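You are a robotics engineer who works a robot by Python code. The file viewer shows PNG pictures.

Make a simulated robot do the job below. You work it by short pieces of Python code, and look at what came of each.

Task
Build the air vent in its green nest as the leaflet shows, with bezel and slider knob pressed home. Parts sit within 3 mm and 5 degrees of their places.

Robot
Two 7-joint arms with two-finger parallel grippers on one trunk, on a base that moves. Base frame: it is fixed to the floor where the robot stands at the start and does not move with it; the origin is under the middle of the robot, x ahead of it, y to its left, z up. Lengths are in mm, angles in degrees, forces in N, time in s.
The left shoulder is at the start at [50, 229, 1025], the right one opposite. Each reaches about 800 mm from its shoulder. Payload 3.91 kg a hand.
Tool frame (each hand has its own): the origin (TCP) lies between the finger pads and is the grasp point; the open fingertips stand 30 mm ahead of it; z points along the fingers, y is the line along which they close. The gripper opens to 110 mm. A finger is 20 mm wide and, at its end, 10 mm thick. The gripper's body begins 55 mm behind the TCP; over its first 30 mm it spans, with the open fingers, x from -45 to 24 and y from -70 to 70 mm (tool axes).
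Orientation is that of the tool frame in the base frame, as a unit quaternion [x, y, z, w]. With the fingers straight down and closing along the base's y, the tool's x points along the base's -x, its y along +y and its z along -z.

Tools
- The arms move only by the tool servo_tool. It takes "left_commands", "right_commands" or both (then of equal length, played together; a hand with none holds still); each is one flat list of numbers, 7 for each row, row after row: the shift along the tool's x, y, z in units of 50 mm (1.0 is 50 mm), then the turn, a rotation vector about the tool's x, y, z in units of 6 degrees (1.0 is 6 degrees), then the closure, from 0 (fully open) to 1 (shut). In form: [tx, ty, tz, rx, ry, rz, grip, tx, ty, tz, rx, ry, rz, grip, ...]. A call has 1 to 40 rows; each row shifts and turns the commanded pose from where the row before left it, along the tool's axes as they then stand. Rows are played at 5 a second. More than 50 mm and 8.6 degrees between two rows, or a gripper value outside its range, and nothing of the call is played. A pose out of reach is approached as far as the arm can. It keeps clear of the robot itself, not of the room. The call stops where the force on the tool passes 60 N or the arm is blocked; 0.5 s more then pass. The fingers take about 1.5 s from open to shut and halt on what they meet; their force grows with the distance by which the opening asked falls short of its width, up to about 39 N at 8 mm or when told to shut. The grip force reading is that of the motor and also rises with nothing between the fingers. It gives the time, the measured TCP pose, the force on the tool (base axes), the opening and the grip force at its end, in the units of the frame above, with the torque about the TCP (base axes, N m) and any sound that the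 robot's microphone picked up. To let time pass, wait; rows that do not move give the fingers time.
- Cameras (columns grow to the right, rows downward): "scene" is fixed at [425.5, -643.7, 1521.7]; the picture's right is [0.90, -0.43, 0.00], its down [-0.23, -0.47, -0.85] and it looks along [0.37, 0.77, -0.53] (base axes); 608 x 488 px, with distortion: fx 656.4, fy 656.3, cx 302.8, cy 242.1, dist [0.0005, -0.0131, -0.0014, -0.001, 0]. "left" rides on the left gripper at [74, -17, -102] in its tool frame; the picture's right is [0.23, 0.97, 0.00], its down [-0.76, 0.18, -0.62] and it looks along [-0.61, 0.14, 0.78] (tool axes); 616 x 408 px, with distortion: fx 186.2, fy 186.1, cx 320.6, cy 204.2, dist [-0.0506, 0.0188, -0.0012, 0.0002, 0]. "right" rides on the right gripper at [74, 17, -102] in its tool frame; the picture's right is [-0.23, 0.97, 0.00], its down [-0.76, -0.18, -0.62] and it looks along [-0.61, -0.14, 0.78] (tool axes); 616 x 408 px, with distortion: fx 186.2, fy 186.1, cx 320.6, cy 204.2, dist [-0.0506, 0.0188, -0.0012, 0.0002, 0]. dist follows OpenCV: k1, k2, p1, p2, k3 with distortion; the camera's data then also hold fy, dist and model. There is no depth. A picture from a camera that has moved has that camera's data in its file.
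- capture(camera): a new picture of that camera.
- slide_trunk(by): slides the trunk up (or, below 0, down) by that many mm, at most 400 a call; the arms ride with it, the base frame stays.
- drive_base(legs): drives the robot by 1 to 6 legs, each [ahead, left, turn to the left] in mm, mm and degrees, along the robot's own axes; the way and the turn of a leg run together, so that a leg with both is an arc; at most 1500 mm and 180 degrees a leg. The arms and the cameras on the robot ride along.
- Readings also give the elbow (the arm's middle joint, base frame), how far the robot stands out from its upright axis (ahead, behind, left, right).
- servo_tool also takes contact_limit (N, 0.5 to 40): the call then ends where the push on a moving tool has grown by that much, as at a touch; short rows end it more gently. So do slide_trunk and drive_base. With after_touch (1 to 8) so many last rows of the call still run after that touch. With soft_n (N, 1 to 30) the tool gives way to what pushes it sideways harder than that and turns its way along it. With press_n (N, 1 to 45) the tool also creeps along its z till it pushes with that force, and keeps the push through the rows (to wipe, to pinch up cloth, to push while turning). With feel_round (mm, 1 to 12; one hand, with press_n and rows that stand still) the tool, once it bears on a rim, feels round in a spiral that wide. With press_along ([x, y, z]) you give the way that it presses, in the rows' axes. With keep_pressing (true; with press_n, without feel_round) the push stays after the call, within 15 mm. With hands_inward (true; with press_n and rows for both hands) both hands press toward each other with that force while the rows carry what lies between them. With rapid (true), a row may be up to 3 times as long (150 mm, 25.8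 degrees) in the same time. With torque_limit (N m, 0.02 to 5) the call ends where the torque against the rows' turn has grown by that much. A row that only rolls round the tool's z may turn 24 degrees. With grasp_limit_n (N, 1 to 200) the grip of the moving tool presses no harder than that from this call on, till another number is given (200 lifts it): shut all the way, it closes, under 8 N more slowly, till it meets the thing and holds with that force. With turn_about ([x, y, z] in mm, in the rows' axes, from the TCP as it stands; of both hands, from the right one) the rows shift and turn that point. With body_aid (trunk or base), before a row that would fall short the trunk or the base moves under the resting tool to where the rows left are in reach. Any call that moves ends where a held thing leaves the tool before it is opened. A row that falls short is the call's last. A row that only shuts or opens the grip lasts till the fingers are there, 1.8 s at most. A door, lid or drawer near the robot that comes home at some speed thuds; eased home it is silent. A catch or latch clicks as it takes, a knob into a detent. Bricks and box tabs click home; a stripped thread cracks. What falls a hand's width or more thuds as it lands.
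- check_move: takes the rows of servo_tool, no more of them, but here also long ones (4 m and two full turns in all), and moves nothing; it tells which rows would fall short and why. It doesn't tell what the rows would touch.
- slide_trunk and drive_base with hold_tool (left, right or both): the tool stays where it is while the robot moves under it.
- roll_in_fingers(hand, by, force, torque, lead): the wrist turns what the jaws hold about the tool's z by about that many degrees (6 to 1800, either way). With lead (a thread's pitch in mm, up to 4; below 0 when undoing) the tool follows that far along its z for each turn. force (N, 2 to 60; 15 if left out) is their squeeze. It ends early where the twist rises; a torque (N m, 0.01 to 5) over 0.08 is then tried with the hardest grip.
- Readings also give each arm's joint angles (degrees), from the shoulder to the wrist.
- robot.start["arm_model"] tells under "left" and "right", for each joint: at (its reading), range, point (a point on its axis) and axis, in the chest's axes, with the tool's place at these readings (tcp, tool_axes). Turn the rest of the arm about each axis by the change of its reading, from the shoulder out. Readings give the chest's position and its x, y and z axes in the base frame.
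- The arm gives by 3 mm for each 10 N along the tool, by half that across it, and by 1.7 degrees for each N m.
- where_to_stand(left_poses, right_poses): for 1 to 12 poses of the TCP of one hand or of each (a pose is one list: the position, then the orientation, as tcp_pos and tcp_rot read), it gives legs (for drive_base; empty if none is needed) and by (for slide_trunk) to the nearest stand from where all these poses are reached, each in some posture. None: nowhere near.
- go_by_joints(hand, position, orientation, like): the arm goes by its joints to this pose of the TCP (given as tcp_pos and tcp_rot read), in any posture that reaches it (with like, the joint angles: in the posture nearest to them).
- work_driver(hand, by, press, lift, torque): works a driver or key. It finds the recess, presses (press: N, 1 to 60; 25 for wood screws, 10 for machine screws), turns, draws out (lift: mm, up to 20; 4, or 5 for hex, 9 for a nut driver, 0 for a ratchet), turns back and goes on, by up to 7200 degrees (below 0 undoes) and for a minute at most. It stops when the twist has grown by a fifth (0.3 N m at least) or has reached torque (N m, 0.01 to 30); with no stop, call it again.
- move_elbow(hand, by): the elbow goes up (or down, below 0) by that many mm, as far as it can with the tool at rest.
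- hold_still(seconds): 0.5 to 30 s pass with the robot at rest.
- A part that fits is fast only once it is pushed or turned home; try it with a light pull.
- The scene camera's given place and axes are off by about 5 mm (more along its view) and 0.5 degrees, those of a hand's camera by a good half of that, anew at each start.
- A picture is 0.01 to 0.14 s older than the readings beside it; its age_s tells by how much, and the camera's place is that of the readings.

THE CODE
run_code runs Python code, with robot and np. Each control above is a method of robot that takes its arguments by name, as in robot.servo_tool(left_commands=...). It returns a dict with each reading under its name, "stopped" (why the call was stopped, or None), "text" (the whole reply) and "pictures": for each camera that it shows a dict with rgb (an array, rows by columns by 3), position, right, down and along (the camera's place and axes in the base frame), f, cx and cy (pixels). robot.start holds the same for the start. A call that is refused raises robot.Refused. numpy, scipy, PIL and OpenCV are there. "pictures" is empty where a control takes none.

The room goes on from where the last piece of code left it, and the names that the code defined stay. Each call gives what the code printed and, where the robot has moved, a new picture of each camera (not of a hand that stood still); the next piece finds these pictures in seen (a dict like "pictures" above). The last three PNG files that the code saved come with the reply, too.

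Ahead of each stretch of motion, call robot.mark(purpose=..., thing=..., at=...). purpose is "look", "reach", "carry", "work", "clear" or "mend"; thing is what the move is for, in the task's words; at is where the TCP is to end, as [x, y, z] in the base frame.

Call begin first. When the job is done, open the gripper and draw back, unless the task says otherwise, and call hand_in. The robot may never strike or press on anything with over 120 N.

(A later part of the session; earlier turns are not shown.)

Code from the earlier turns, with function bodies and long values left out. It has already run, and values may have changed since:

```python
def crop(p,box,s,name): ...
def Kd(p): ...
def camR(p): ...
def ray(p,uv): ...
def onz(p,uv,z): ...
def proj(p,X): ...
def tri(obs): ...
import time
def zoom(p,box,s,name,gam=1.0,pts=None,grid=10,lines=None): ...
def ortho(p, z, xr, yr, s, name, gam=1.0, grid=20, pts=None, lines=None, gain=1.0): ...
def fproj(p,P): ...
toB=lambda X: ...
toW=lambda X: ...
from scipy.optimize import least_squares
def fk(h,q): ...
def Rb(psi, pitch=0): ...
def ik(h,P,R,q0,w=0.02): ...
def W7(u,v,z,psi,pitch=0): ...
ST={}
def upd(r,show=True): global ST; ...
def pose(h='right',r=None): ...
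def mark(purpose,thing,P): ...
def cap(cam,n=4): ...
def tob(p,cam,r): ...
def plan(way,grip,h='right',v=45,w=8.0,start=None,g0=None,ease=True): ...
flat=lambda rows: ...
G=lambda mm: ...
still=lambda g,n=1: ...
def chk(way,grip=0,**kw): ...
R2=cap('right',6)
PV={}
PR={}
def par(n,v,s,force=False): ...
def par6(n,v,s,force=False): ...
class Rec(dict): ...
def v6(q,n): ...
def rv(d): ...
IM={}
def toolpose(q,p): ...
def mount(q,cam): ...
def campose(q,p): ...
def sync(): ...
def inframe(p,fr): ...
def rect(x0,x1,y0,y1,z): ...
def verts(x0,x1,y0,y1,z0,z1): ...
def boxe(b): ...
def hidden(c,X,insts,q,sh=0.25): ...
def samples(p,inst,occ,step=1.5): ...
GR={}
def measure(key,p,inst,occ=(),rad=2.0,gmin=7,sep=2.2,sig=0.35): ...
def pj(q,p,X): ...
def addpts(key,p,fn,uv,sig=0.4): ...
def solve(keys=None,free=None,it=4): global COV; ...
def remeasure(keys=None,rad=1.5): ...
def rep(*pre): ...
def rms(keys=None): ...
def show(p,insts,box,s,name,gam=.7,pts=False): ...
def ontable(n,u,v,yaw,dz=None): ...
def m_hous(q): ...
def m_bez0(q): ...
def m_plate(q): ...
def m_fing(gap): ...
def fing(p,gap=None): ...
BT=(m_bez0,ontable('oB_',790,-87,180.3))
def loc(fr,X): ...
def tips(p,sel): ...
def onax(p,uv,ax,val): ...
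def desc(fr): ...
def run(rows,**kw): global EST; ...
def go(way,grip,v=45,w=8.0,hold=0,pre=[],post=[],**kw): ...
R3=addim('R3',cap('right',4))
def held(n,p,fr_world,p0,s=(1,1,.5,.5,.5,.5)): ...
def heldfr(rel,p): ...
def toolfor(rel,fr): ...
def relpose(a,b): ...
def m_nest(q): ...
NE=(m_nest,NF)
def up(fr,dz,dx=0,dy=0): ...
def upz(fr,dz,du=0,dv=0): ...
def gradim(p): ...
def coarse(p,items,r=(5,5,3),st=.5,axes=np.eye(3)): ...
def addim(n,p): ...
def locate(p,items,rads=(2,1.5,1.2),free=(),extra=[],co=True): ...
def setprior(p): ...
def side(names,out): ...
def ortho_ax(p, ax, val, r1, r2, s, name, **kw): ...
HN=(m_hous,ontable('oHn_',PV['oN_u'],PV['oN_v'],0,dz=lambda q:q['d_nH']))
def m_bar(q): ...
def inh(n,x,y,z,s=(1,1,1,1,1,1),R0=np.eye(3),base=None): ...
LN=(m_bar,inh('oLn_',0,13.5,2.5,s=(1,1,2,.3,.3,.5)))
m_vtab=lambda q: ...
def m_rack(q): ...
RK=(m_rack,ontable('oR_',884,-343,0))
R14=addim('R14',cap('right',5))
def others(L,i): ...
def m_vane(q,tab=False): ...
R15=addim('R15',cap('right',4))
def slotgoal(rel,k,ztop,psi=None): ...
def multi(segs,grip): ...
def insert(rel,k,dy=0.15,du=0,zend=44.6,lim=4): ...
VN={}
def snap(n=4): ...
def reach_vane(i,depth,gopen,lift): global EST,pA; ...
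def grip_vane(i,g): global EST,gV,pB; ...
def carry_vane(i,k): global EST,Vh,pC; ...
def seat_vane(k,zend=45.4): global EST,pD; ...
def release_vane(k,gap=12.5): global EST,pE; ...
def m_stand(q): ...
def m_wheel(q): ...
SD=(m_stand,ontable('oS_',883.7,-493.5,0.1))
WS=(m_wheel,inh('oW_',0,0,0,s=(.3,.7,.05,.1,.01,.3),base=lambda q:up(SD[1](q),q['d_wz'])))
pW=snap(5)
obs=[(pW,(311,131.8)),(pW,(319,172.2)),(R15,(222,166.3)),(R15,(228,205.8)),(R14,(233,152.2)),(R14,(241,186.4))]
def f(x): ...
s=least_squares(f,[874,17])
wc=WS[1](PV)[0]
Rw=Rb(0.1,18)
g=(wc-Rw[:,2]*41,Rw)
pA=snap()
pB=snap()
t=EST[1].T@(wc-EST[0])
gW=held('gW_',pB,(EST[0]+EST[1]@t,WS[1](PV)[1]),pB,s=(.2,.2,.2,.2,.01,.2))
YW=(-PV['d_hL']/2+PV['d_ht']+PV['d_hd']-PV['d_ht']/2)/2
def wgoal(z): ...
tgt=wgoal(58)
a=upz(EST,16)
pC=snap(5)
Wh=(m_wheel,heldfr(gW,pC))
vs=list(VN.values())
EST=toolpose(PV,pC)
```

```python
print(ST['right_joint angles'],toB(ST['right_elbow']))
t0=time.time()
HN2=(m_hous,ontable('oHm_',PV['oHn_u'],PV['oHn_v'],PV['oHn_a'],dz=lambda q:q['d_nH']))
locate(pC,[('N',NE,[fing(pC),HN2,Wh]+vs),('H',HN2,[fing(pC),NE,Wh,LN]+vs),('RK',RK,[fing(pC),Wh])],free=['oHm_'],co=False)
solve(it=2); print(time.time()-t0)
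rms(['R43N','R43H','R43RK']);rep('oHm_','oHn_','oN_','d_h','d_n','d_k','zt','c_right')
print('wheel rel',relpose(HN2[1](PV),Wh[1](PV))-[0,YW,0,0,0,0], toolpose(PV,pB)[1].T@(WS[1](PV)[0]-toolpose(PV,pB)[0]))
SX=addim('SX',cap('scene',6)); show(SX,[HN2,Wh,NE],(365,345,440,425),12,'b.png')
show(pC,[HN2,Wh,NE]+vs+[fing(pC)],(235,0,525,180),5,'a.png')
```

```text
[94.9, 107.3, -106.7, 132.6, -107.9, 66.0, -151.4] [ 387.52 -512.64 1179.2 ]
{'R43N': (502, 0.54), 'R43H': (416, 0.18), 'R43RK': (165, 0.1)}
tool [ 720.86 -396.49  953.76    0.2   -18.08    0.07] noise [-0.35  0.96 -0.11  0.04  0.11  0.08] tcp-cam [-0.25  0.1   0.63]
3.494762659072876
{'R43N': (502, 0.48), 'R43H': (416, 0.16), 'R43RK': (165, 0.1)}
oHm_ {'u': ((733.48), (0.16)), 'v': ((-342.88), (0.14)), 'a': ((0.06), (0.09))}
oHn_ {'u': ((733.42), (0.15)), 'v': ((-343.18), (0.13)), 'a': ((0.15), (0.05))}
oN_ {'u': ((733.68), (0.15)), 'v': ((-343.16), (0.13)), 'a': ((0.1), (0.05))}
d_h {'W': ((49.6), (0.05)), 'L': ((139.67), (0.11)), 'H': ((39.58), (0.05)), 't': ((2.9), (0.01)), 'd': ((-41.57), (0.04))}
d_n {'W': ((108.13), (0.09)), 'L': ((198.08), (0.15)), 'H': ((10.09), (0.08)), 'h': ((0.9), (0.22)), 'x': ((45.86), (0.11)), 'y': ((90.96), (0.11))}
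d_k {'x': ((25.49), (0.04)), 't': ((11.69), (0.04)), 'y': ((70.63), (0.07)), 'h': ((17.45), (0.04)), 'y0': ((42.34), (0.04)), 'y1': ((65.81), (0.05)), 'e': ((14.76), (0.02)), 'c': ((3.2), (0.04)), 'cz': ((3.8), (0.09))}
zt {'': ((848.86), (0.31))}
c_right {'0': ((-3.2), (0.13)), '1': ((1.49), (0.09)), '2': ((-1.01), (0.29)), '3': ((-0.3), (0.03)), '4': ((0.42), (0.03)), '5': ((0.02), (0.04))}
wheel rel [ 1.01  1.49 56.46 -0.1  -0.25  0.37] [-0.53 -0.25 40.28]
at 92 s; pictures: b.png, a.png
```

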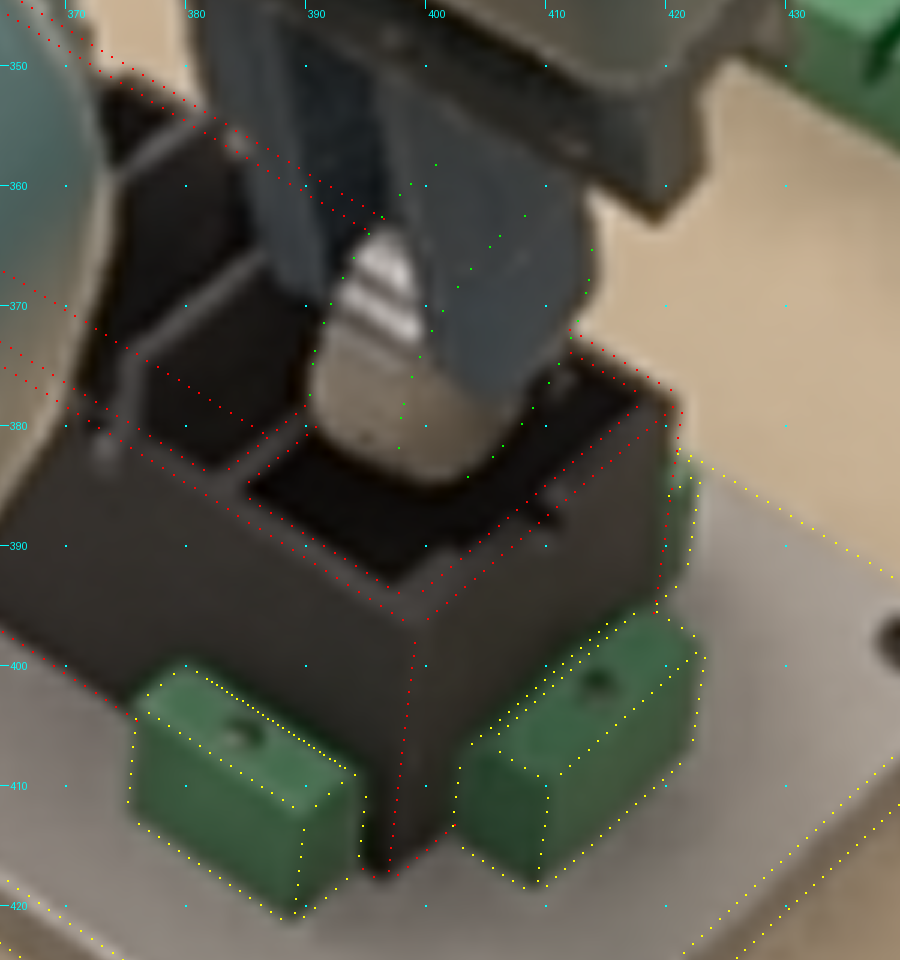

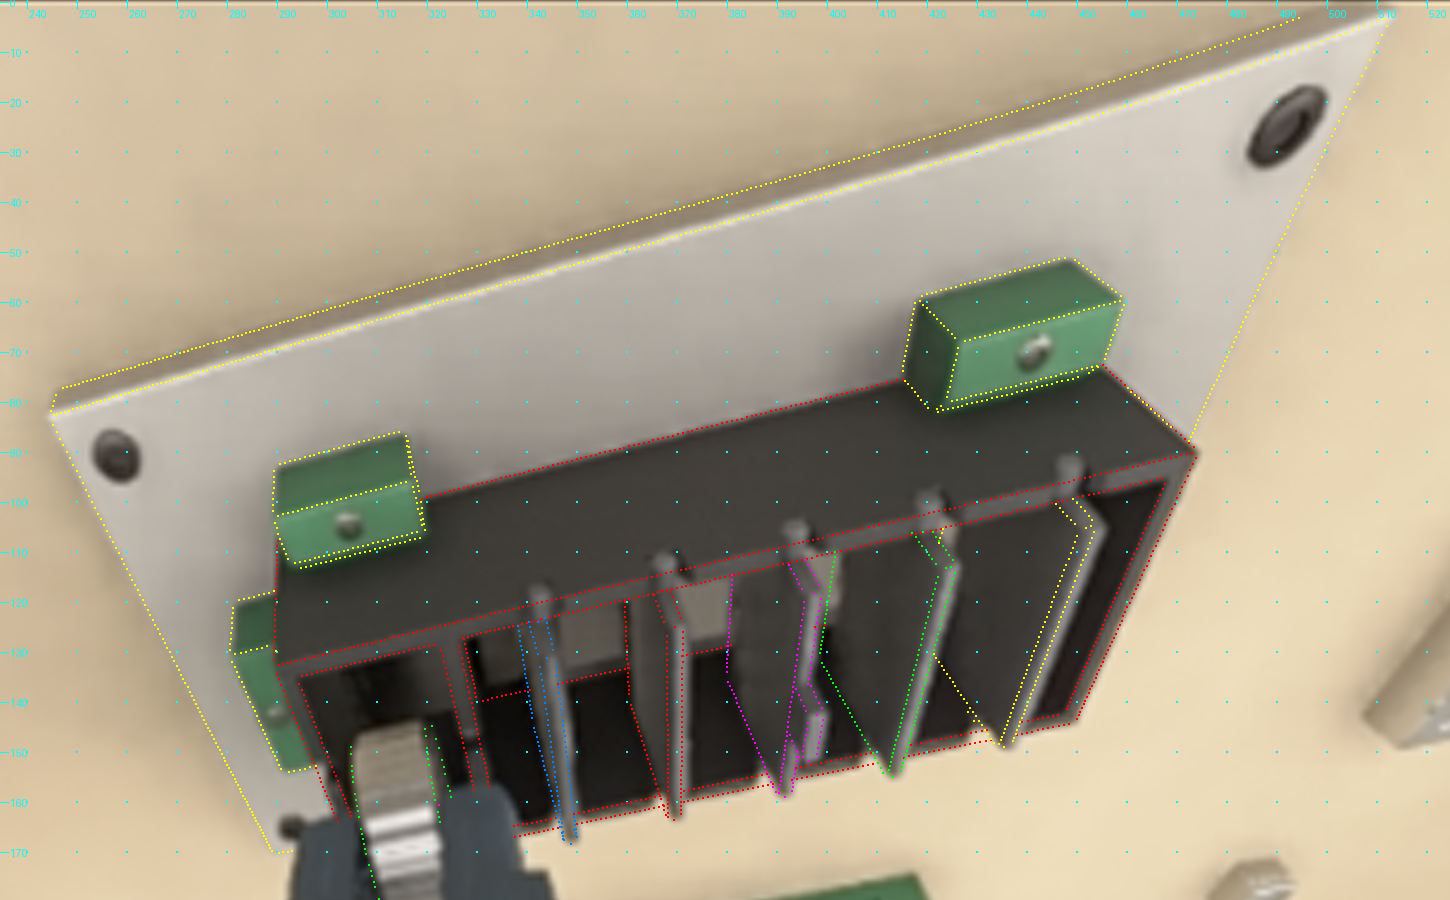

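```python
EST=toolpose(PV,pC); wg=lambda z:upz(wgoal(z),0,.15,.25)
mark('carry','thumbwheel',wg(35)[0])
run(multi([(wg(52),3),(wg(43),4.5),(wg(34),1.8)],1.0),contact_limit=4)
pD=snap(5); Wd=(m_wheel,heldfr(gW,pD))
locate(pD,[('N',NE,[fing(pD),HN2,Wd]+vs),('H',HN2,[fing(pD),NE,Wd,LN]+vs)]); EST=toolpose(PV,pD)
print('wheel rel',relpose(HN2[1](PV),Wd[1](PV))-[0,YW,0,0,0,0])
SY=addim('SY',cap('scene',6)); show(SY,[Wd],(365,345,440,425),10,'b.png',gam=.5);zoom(pD,(280,125,350,200),10,'c.png',gam=.6);side(['b.png','c.png'],'c.png')
```

```text
t 94.5 stop stopped in row 8 (right hand): the force on the tool changed by as much as was asked; the commanded pose now lies on the row's line, as far along as the tool got | P [ 720.24 -399.25  936.8 ] psi,tilt [ -0.02 -18.13   0.05] | F [ 0.6  -0.11  0.6 ] M [0.01 0.01 0.  ] gap 11.0 gf 17.5
    {"right joints allow a turn about the tool's z of": [330.0, -20.0], 'stopped in row 8 (right hand)': "the force on the tool changed by as much as was asked; the commanded pose now lies on the row's line, as far along as the tool got"}
{'R44N': (607, 0.6), 'R44H': (382, 0.15)}
tool [ 720.2  -399.45  937.86    0.18  -18.13    0.05] noise [ 0.08 -0.85  0.61  0.04  0.03  0.02] tcp-cam [ 0.08 -0.56 -0.52]
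wheel rel [ 0.07 -1.46 40.38 -0.11 -0.21  0.33]
at 94 s; pictures: scene, right, c.png
```

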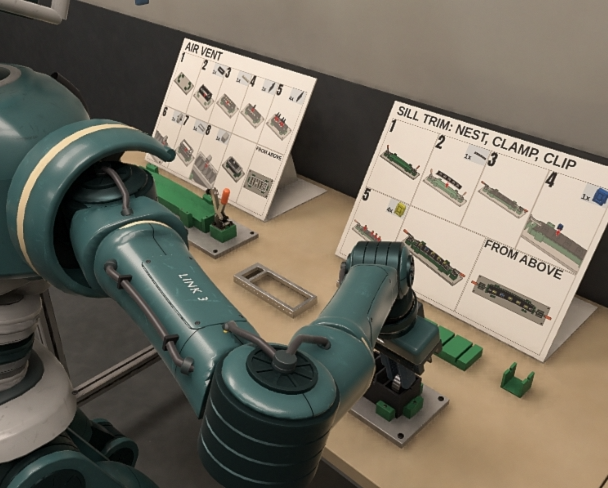

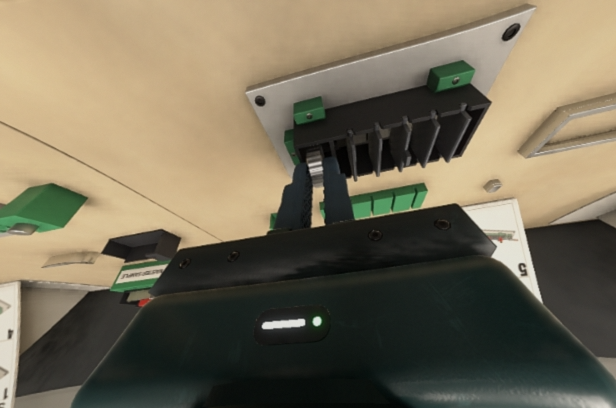

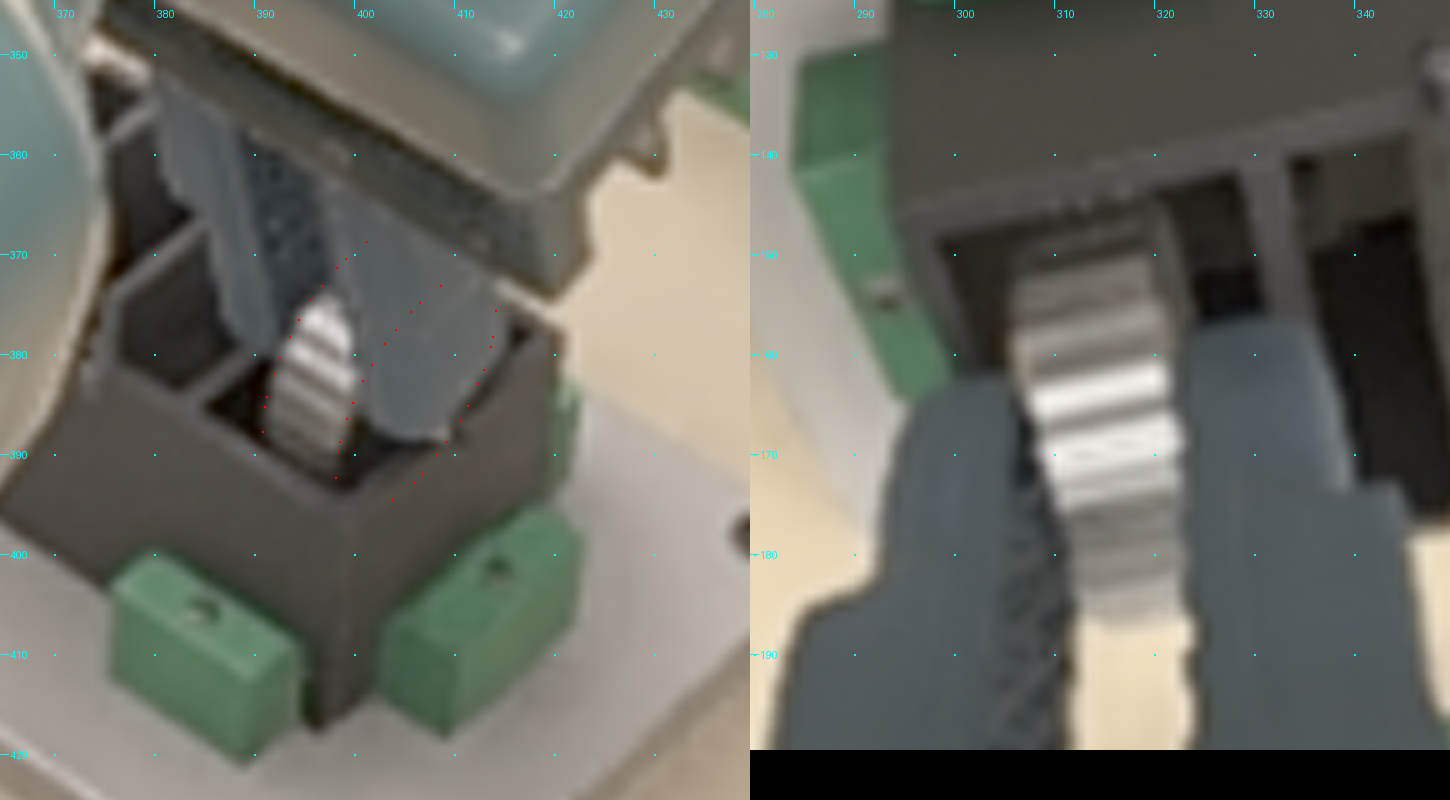

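```python
a=upz(EST,0,0,1.35)
run(multi([(a,3),(upz(a,-6.4),1.6)],1.0),contact_limit=4)
pD=snap(5); Wd=(m_wheel,heldfr(gW,pD))
locate(pD,[('N',NE,[fing(pD),HN2,Wd]+vs),('H',HN2,[fing(pD),NE,Wd,LN]+vs)]); EST=toolpose(PV,pD)
print('wheel rel',relpose(HN2[1](PV),Wd[1](PV))-[0,YW,0,0,0,0])
SY=addim('SY',cap('scene',6)); zoom(SY,(365,345,440,425),10,'b.png',gam=.5);zoom(pD,(280,125,350,200),10,'c.png',gam=.6);side(['b.png','c.png'],'c.png')
```

```text
t 95.7 stop None | P [ 720.59 -397.14  932.  ] psi,tilt [  0.08 -18.26   0.13] | F [-0.81 -0.77  2.8 ] M [ 0.03 -0.02  0.02] gap 11.0 gf 17.6
    {"right joints allow a turn about the tool's z of": [350.0, -20.0]}
{'R45N': (605, 0.53), 'R45H': (387, 0.12)}
tool [ 719.98 -398.02  932.67    0.26  -18.16    0.08] noise [ 0.4  -0.26  0.17  0.    0.13 -0.07] tcp-cam [ 0.82  0.49 -0.74]
wheel rel [-0.13  0.02 35.19 -0.08 -0.25  0.42]
at 96 s; pictures: scene, right, c.png
```

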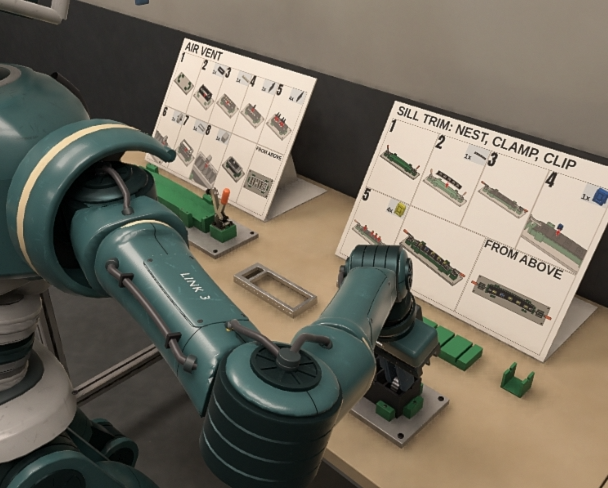

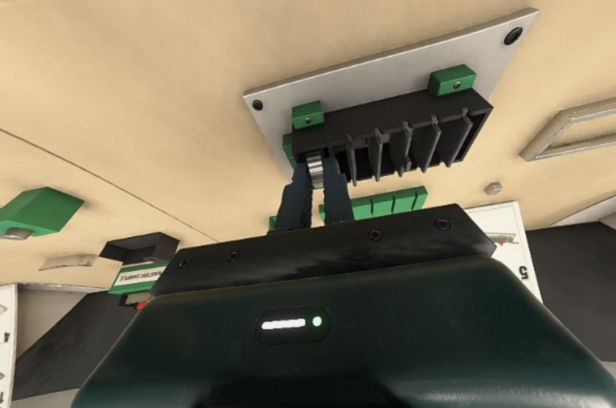

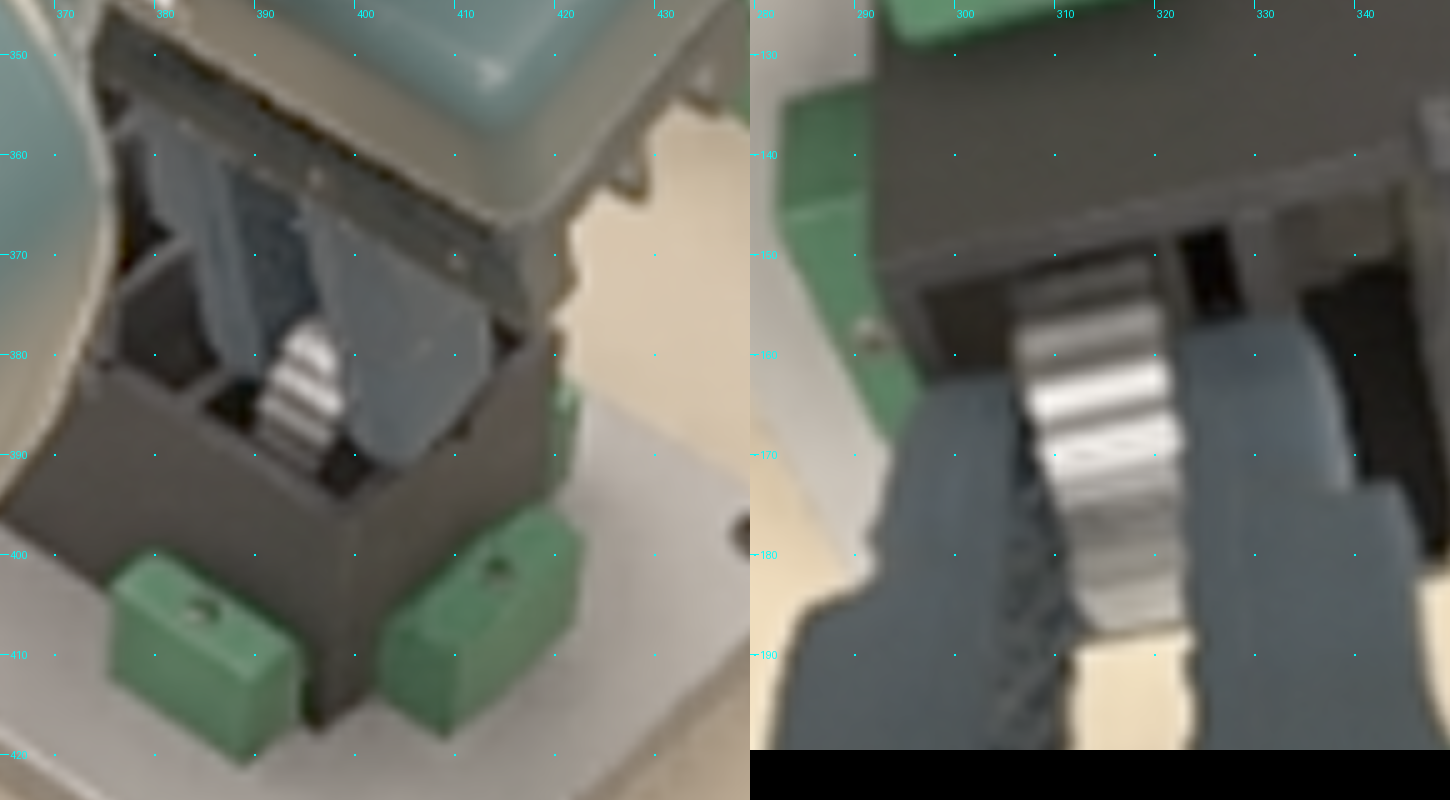

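```python
mark('clear','thumbwheel',upz(EST,30)[0]); run(still(G(21)))
pE=snap(5); WN=(m_wheel,inh('oWn_',0,YW,35,s=(.3,.5,1,.1,.01,.3),base=HN2[1]))
locate(pE,[('N',NE,[fing(pE),HN2,WN]+vs),('H',HN2,[fing(pE),NE,WN,LN]+vs)]); EST=toolpose(PV,pE)
rep('d_b','oB_')
ortho(inframe(R3,BT[1](PV)),PV['d_bH'],(-38,38),(-82,82),8,'a.png',gam=1.2,grid=5)
ortho(inframe(IM['R38'],BT[1](PV)),PV['d_bH'],(-38,38),(-82,100),8,'b.png',gam=1.2,grid=5)
ortho_ax(inframe(R3,BT[1](PV)),0,PV['d_bW']/2,(-8,22),(-82,82),8,'c.png',gam=1,grid=5)
```

```text
t 96.3 stop None | P [ 721.75 -397.47  932.  ] psi,tilt [  0.08 -18.26   0.13] | F [0.07 0.19 0.1 ] M [-0.01  0.03 -0.02] gap 21.1 gf 0.1
    {'left_mean force': [0.3, 0.09, -0.05], 'right_mean force': [-0.22, -0.19, 1.42], "right joints allow a turn about the tool's z of": [350.0, -20.0]}
{'R46N': (586, 0.59), 'R46H': (407, 0.16)}
tool [ 720.16 -398.04  931.74    0.25  -18.17    0.  ] noise [ 0.05 -0.7   0.1   0.    0.13  0.01] tcp-cam [ 1.48 -0.11  0.13]
d_b {'W': ((57.43), 0), 'L': ((146.74), 0), 'H': ((14.43), 0)}
oB_ {'u': ((799.51), 0), 'v': ((-80.54), 0), 'a': ((180.05), 0)}
at 96 s; pictures: scene, right, a.png, b.png, c.png
```

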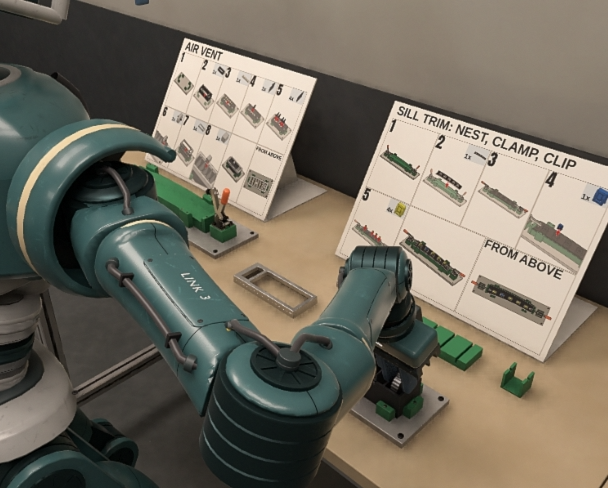

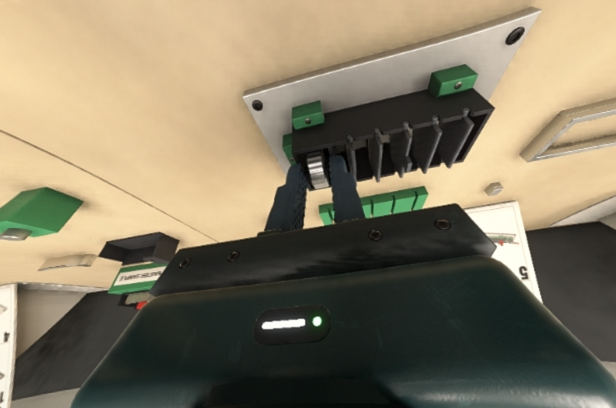

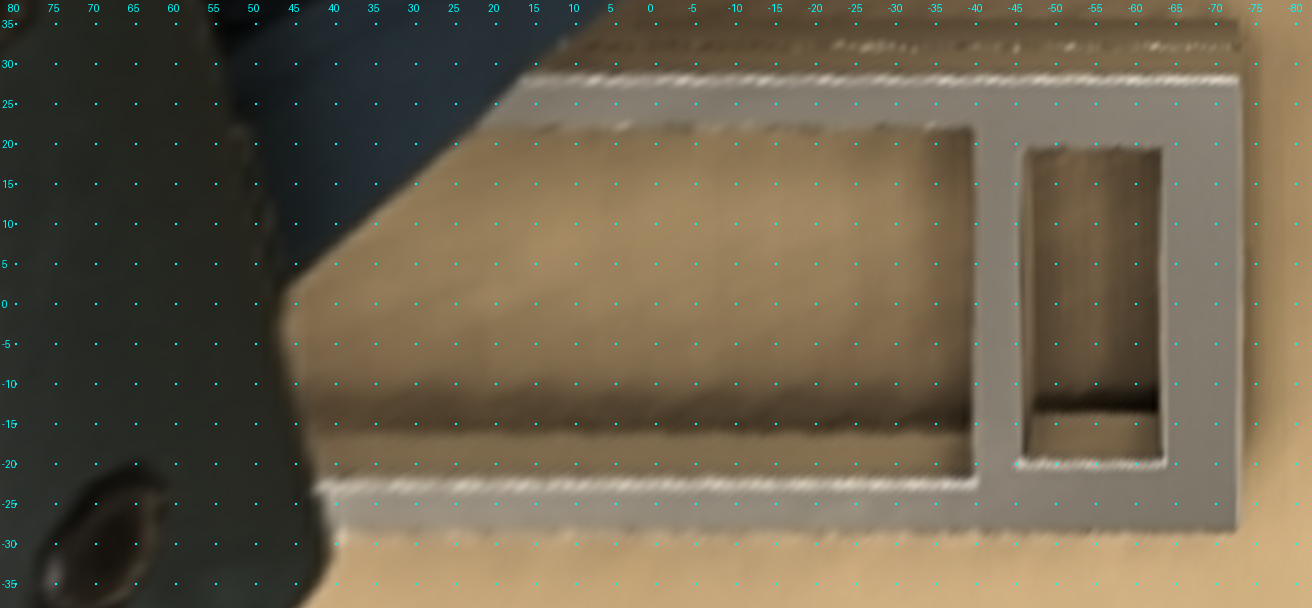

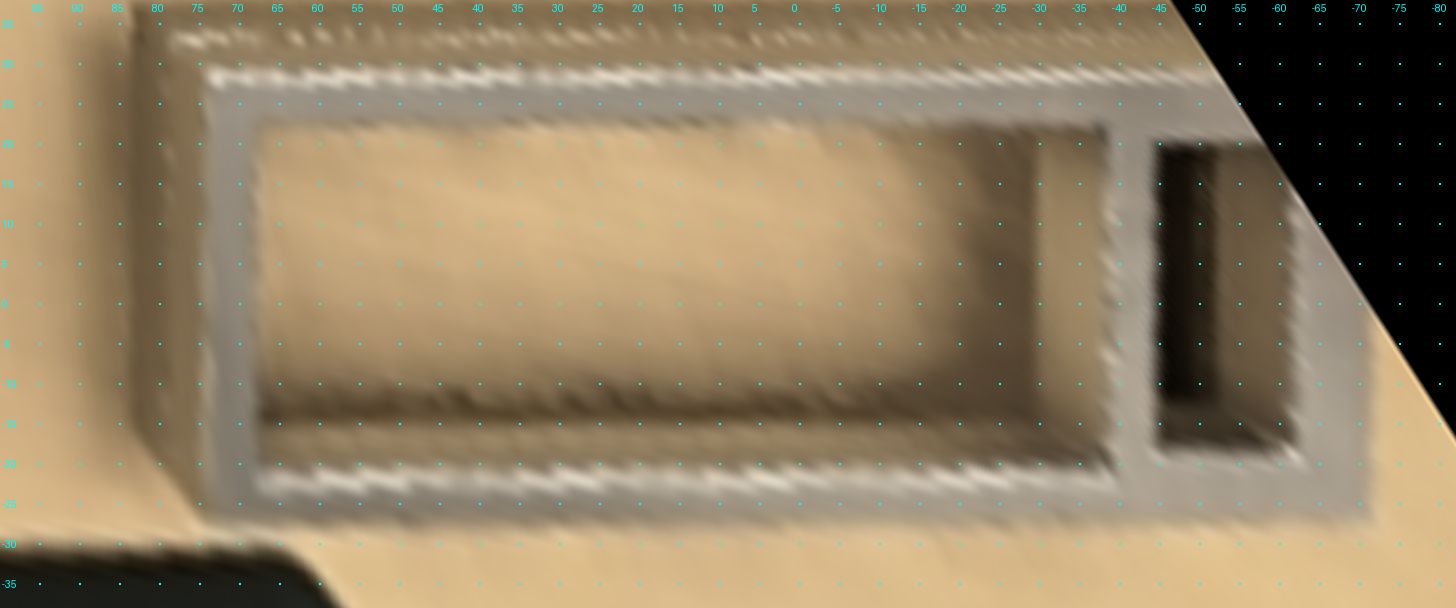

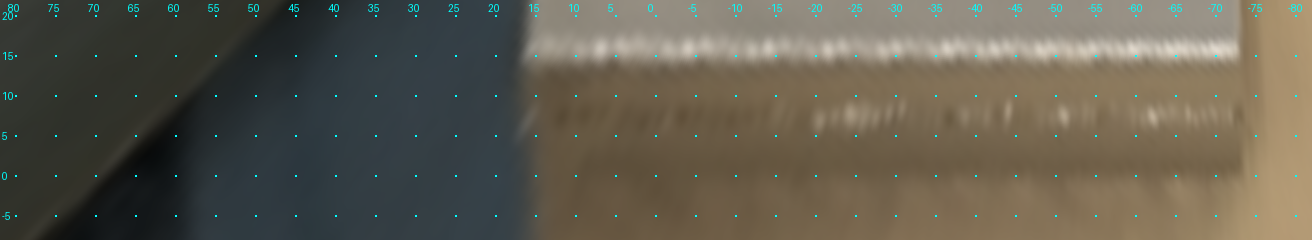

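```python
for n,v,s in [('bx',22.2,.5),('by1',66.8,1),('by0',-40,1),('bwx',19.7,1),('bw1',-46,1),('bw0',-63.5,1),('bs',7,.5)]: par('d_'+n,v,s)
def m_bez(q):
    w,l,h,s=q['d_bW']/2,q['d_bL']/2,q['d_bH'],q['d_bs']; x,y0,y1,wx,w0,w1=[q['d_'+n] for n in ('bx','by0','by1','bwx','bw0','bw1')]
    E=boxe((-w,w,-l,l,0,h))+rect(-x,x,y0,y1,h)+rect(-wx,wx,w0,w1,h)+rect(-x,x,y0,y1,s)+rect(-wx,wx,w0,w1,s)
    B=[(-w,-x,-l,l,s,h),(x,w,-l,l,s,h),(-w,w,y1,l,s,h),(-w,w,-l,w0,s,h),(-w,w,w1,y0,s,h),(-w,-wx,-l,y0,s,h),(wx,w,-l,y0,s,h),(-w,-w+3,-l,l,0,h),(w-3,w,-l,l,0,h),(-w,w,-l,-l+3,0,h),(-w,w,l-3,l,0,h)]
    return E,B
BT2=(m_bez,BT[1])
g=(np.array([PV['oB_u'],PV['oB_v'],PV['zt']+3+30]),Rb(-90)); a=upz(EST,26); hov=upz(g,26)
rows=plan([a],G(21),start=EST,v=14)+plan([(a[0]+[10,25,25],Rb(-8,15)),((793,-110,950),Rb(-84,1)),hov],G(76),start=a,v=40,g0=G(21))
end=(np.array([733.5,-343,925]),Rb(-270))
c=robot.check_move(right_commands=flat(rows+plan([g],G(76),start=hov)+plan([upz(g,50),((790,-190,980),Rb(-170)),upz(end,55),end],1,start=g,v=100,w=30)))['text']; print(c); assert c.startswith('every')
mark('reach','bezel',hov[0]); run(rows); print(ST['right_joint angles'])
pA=snap(5); SZ=addim('SZ',cap('scene',8))
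locate(pA,[('B',BT2,[fing(pA)])],free=['d_bx','d_by','d_bw','d_bs']); EST=toolpose(PV,pA); print(EST[0]-hov[0])
show(pA,[BT2,fing(pA)],(215,30,430,240),5,'a.png'); show(SZ,[HN2,WN]+vs,(310,320,435,425),10,'b.png',gam=.55)
```

```text
every row is in reach
t 100.2 stop None | P [802.44 -80.85 907.2 ] psi,tilt [-90.41  -0.16  -0.03] | F [0.62 0.52 0.3 ] M [-0.03  0.01  0.  ] gap 75.6 gf 0.0
    {"right joints allow a turn about the tool's z of": [200.0, -160.0]}
[83.6, 33.9, -100.2, 111.1, -100.0, 79.3, -10.8]
{'R47B': (687, 0.24)}
tool [801.85 -80.99 907.94 -90.44   0.03  -0.2 ] noise [ 0.4   0.87  0.22  0.01  0.05 -0.19] tcp-cam [ 0.64  1.08 -0.51]
[ 2.34 -0.45  0.08]
at 100 s; pictures: scene, right, a.png, b.png
```

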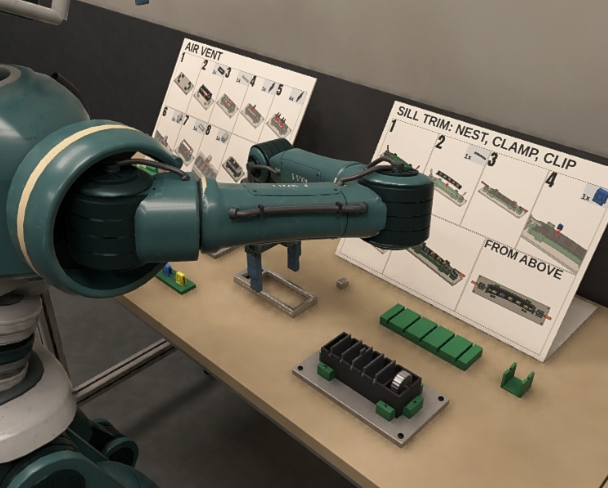

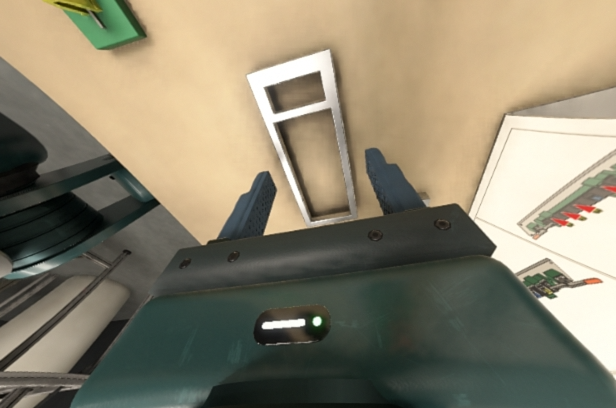

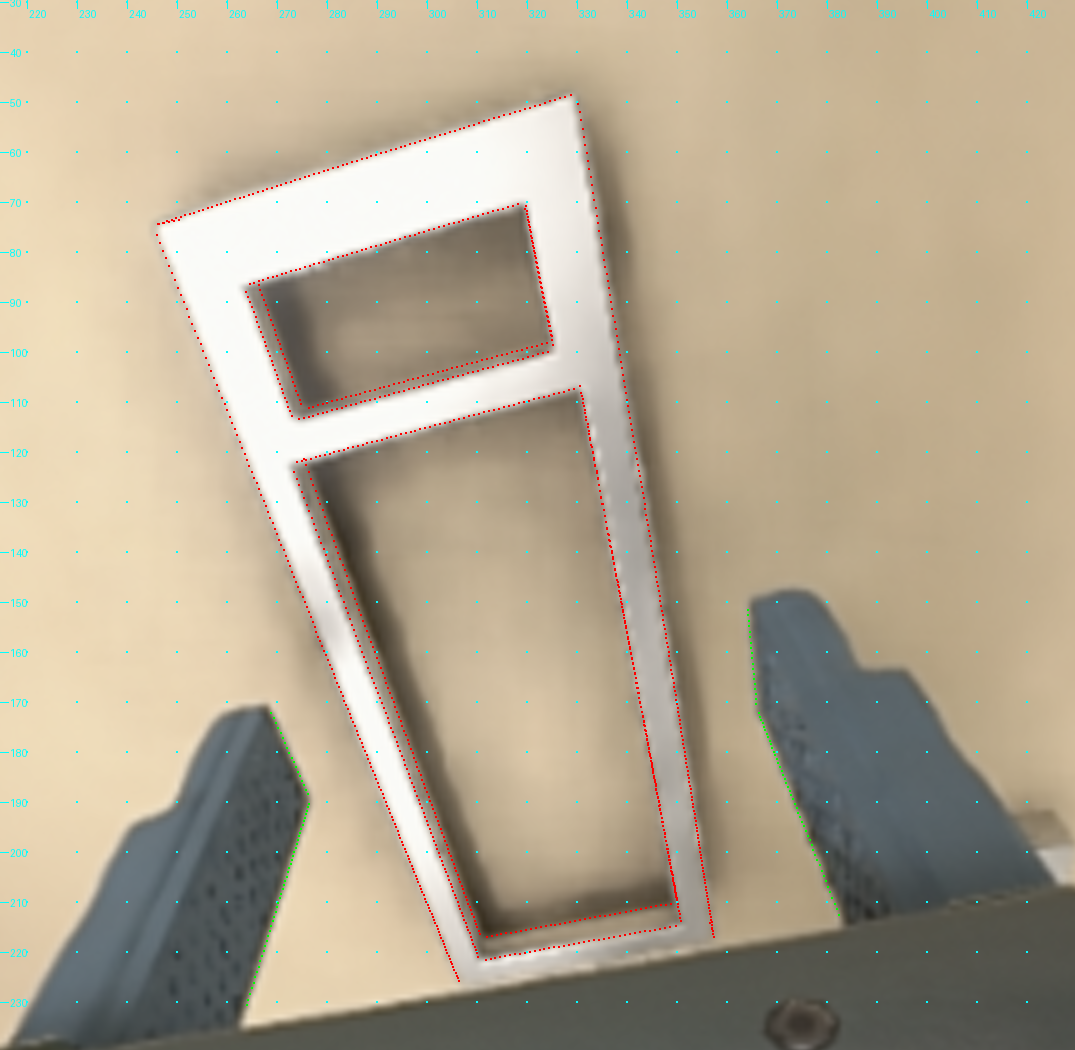

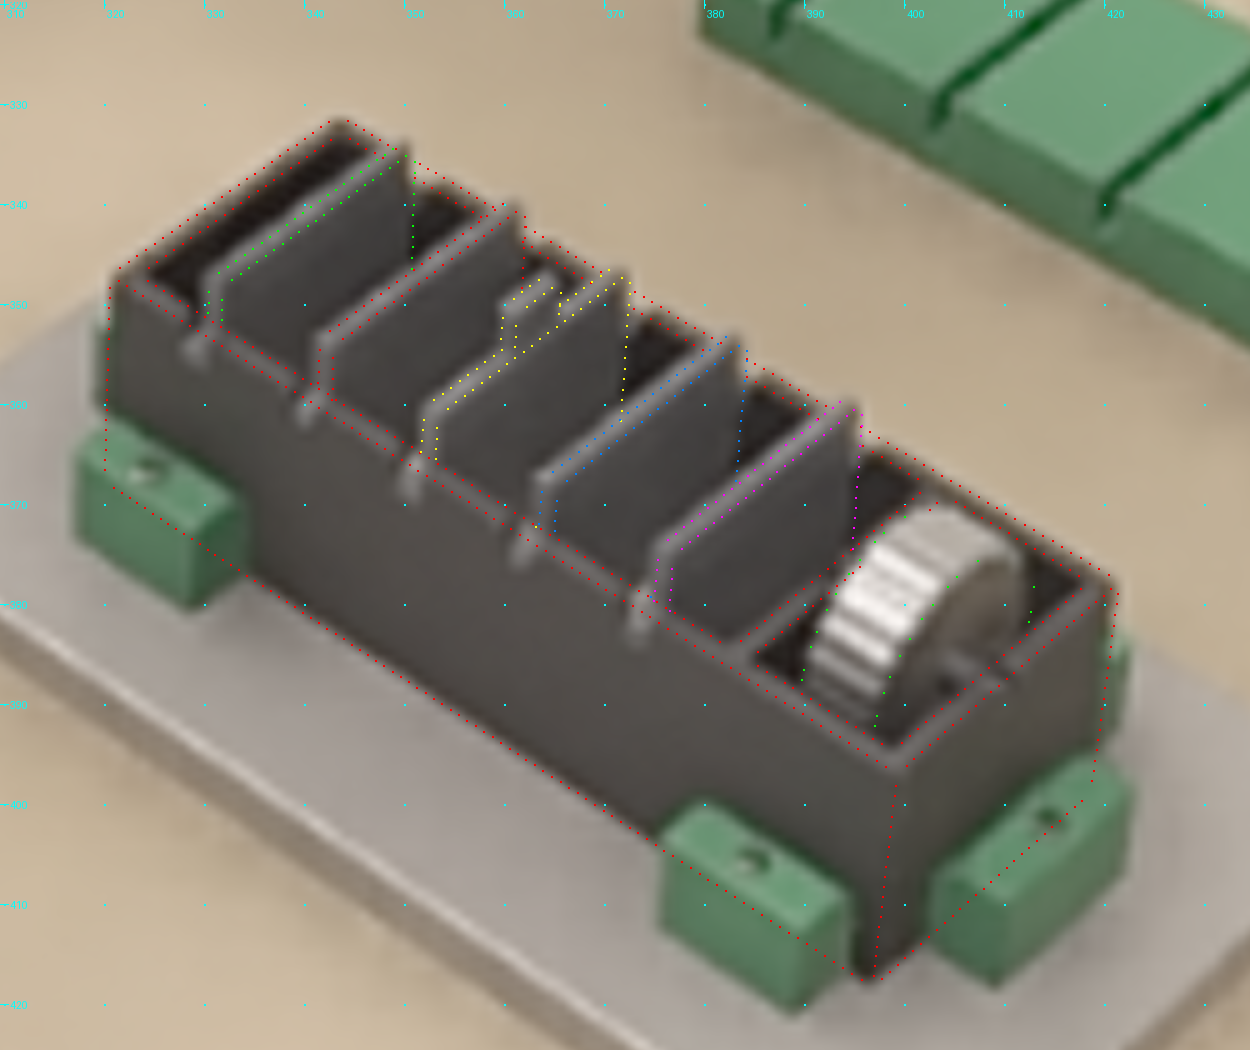

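```python
for p in (R2,R3,IM['R38'],IM['R32'],IM['R17']): measure(p['name']+'B',p,BT2,[fing(p)],rad=1.8)
solve(it=2); remeasure([p['name']+'B' for p in (R2,R3,IM['R38'],IM['R32'],IM['R17'],pA)],rad=1.2); solve(it=1); rep('d_b','oB_','zt')
EST=toolpose(PV,pA); g=(np.array([PV['oB_u'],PV['oB_v'],PV['zt']+3+30]),Rb(PV['oB_a']-270))
mark('reach','bezel',g[0]); go([upz(g,16,.3),upz(g,0,.3)],G(70),v=11)
pA2=snap(4); locate(pA2,[('B',BT2,[fing(pA2)])]); EST=toolpose(PV,pA2); print(EST[0]-g[0])
assert np.abs(EST[0]-g[0]).max()<2.2
run(still(1.0),grasp_limit_n=200)
pB=snap(4); gB=held('gB_',pB,BT[1](PV),pA2,s=(.5,1.5,.3,.3,.3,.7))
for i in range(6): PV[f"n_{pB['name']}_{i}"]=PV[f"n_{pB['name']}_{i}"]
PV['gB_1']=-gB(PV)[0][1]
Bh=(m_bez,heldfr(gB,pB)); locate(pB,[('B',Bh,[fing(pB)])],free=['gB_'],co=False); rep('gB_'); print(gB(PV)[0])
show(pB,[Bh,fing(pB)],(200,20,430,245),4.5,'a.png')
```

```text
d_b {'W': ((57.38), (0.09)), 'L': ((147.22), (0.13)), 'H': ((14.55), (0.1)), 'x': ((22.0), (0.05)), 'y1': ((66.86), (0.13)), 'y0': ((-40.26), (0.07)), 'wx': ((19.51), (0.04)), 'w1': ((-46.22), (0.08)), 'w0': ((-63.68), (0.07)), 's': ((7.61), (0.11))}
oB_ {'u': ((799.53), (0.2)), 'v': ((-80.94), (0.19)), 'a': ((180.07), (0.05))}
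zt {'': ((848.74), (0.29))}
t 101.2 stop None | P [798.81 -79.41 880.9 ] psi,tilt [-89.84  -0.07  -0.09] | F [-0.64 -0.3  -0.7 ] M [0.01 0.01 0.01] gap 71.6 gf 0.1
    {"right joints allow a turn about the tool's z of": [190.0, -160.0]}
{'R48B': (659, 0.29)}
tool [799.45 -81.07 880.92 -89.82  -0.18  -0.14] noise [ 0.57  0.07 -0.96 -0.06  0.   -0.08] tcp-cam [-0.19  1.65 -0.9 ]
[-0.07 -0.13 -0.82]
t 102.3 stop None | P [798.85 -79.32 881.  ] psi,tilt [-89.84  -0.07  -0.09] | F [-0.76 -0.04  0.7 ] M [-0.02 -0.02 -0.02] gap 57.2 gf 39.0
    {'left_mean force': [0.25, 0.16, 0.04], 'right_mean force': [-0.17, -0.3, 0.2], "right joints allow a turn about the tool's z of": [190.0, -160.0]}
{'R49B': (658, 0.34)}
tool [798.88 -79.83 881.26 -89.71  -0.11  -0.12] noise [-0.09  1.18 -0.61  0.   -0.   -0.  ] tcp-cam [-0.13  1.69 -0.88]
gB_ {'0': ((-0.15), (0.07)), '1': ((0.25), (0.06)), '2': ((-0.25), (0.17)), '3': ((-0.14), (0.24)), '4': ((-0.04), (0.19)), '5': ((-0.07), (0.06))}
[ 0.07  0.4  31.92]
at 102 s; pictures: scene, right, a.png
```

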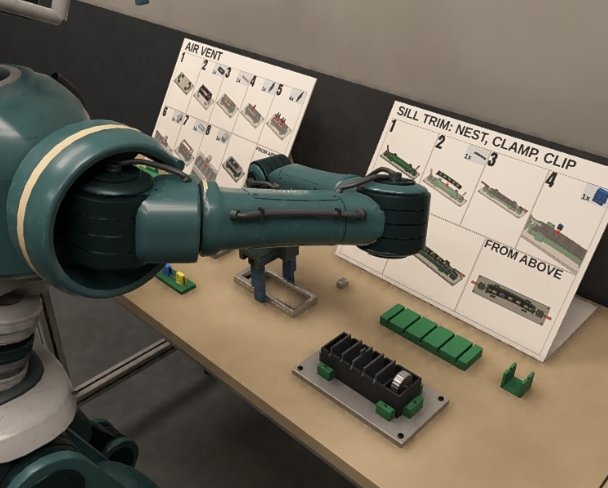

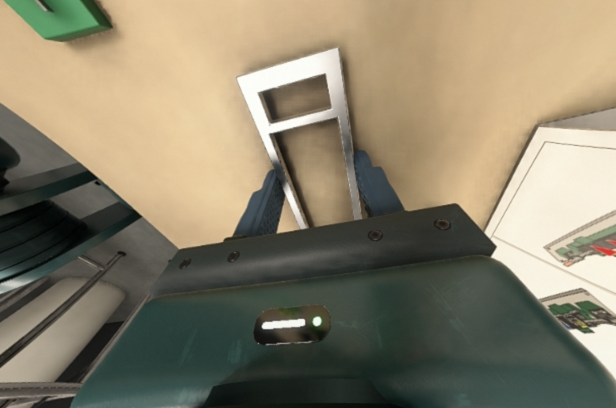

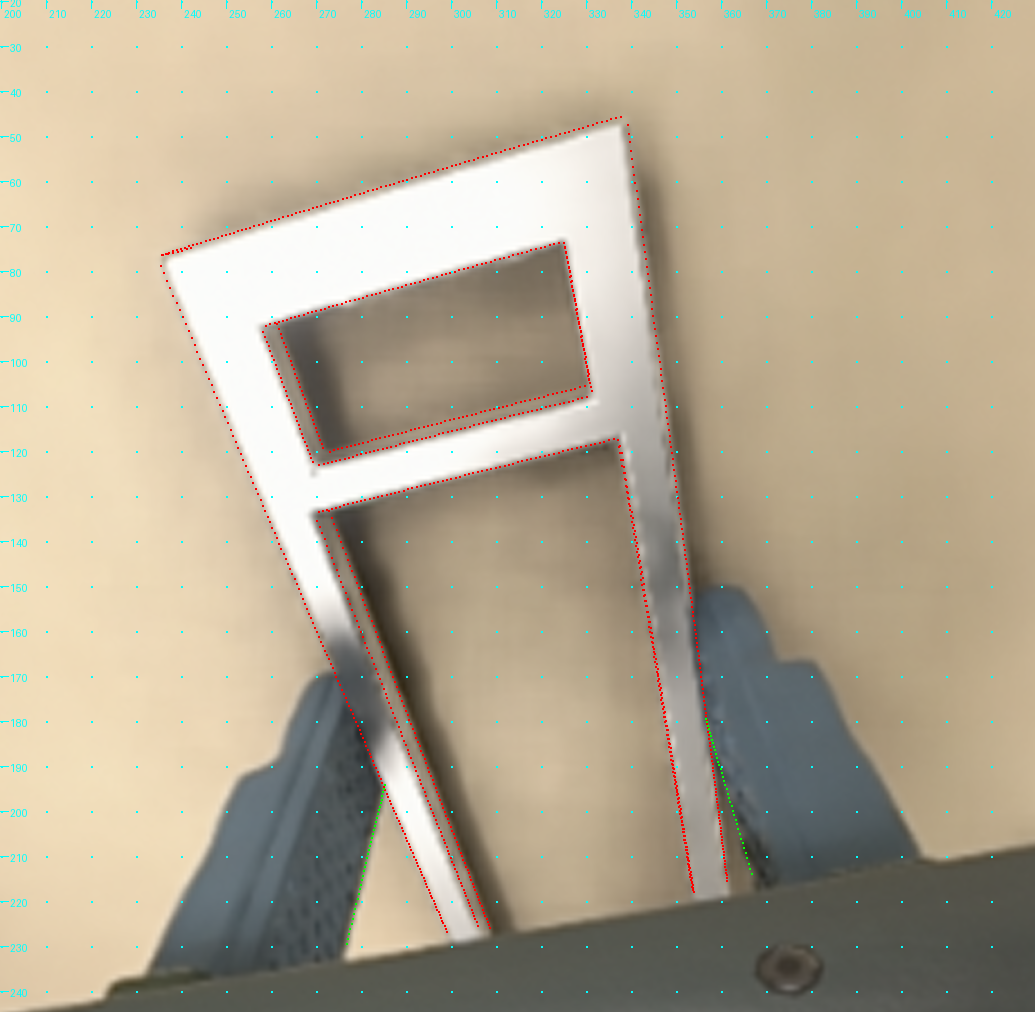

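```python
tgt=toolfor(gB,up(HN2[1](PV),51)); print(desc(tgt))
mark('carry','bezel',tgt[0]); a=upz(EST,18)
way=[((797,-95,935),Rb(-105)),((775,-200,975),Rb(-185)),((740,-322,972),Rb(-260)),upz(tgt,20)]
rows=plan([a],1.0,start=EST,v=12)+plan(way,1.0,start=a,v=35,w=8.4)+plan([tgt],1.0,start=way[-1],v=8,ease=False)
c=robot.check_move(right_commands=flat(rows))['text']; print(len(rows),c); assert c.startswith('every')
run(rows); print(ST['right_joint angles'])
pC=snap(6); Bh=(m_bez,heldfr(gB,pC)); inner=vs+[WN,LN]
locate(pC,[('N',NE,[fing(pC),HN2,Bh]+inner),('H',HN2,[fing(pC),NE,Bh]+inner),('RK',RK,[fing(pC),Bh])],extra=[('B',Bh,[fing(pC)])],free=['gB_']); EST=toolpose(PV,pC)
rep('gB_');print('bezel rel',relpose(HN2[1](PV),Bh[1](PV)))
show(pC,[HN2,Bh,WN,NE]+vs+[fing(pC)],(190,0,430,245),5,'a.png')
```

```text
[ 733.72 -342.86  941.97   90.09   -0.15   -0.28]
29 every row is in reach
t 108.5 stop None | P [ 734.83 -341.65  940.4 ] psi,tilt [89.75 -0.17 -0.44] | F [ 0.14  0.38 -0.8 ] M [0.02 0.05 0.03] gap 57.2 gf 39.1
    {"right joints allow a turn about the tool's z of": [40.0, -300.0]}
[81.1, 87.4, -93.6, 126.8, -98.0, 79.8, 130.3]
{'R50N': (345, 0.19), 'R50H': (148, 0.17), 'R50RK': (341, 0.12), 'R50B': (636, 0.29)}
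tool [ 733.71 -341.42  941.21   90.06   -0.29   -0.42] noise [ 2.51  0.22 -0.79  0.09  0.1  -0.09] tcp-cam [ 3.57  0.12 -1.51]
gB_ {'0': ((-0.12), (0.06)), '1': ((0.31), (0.06)), '2': ((-0.41), (0.17)), '3': ((-0.01), (0.25)), '4': ((0.17), (0.19)), '5': ((0.0), (0.05))}
bezel rel [ 0.02  1.48 50.39 -0.07 -0.26 -0.1 ]
at 109 s; pictures: scene, right, a.png
```

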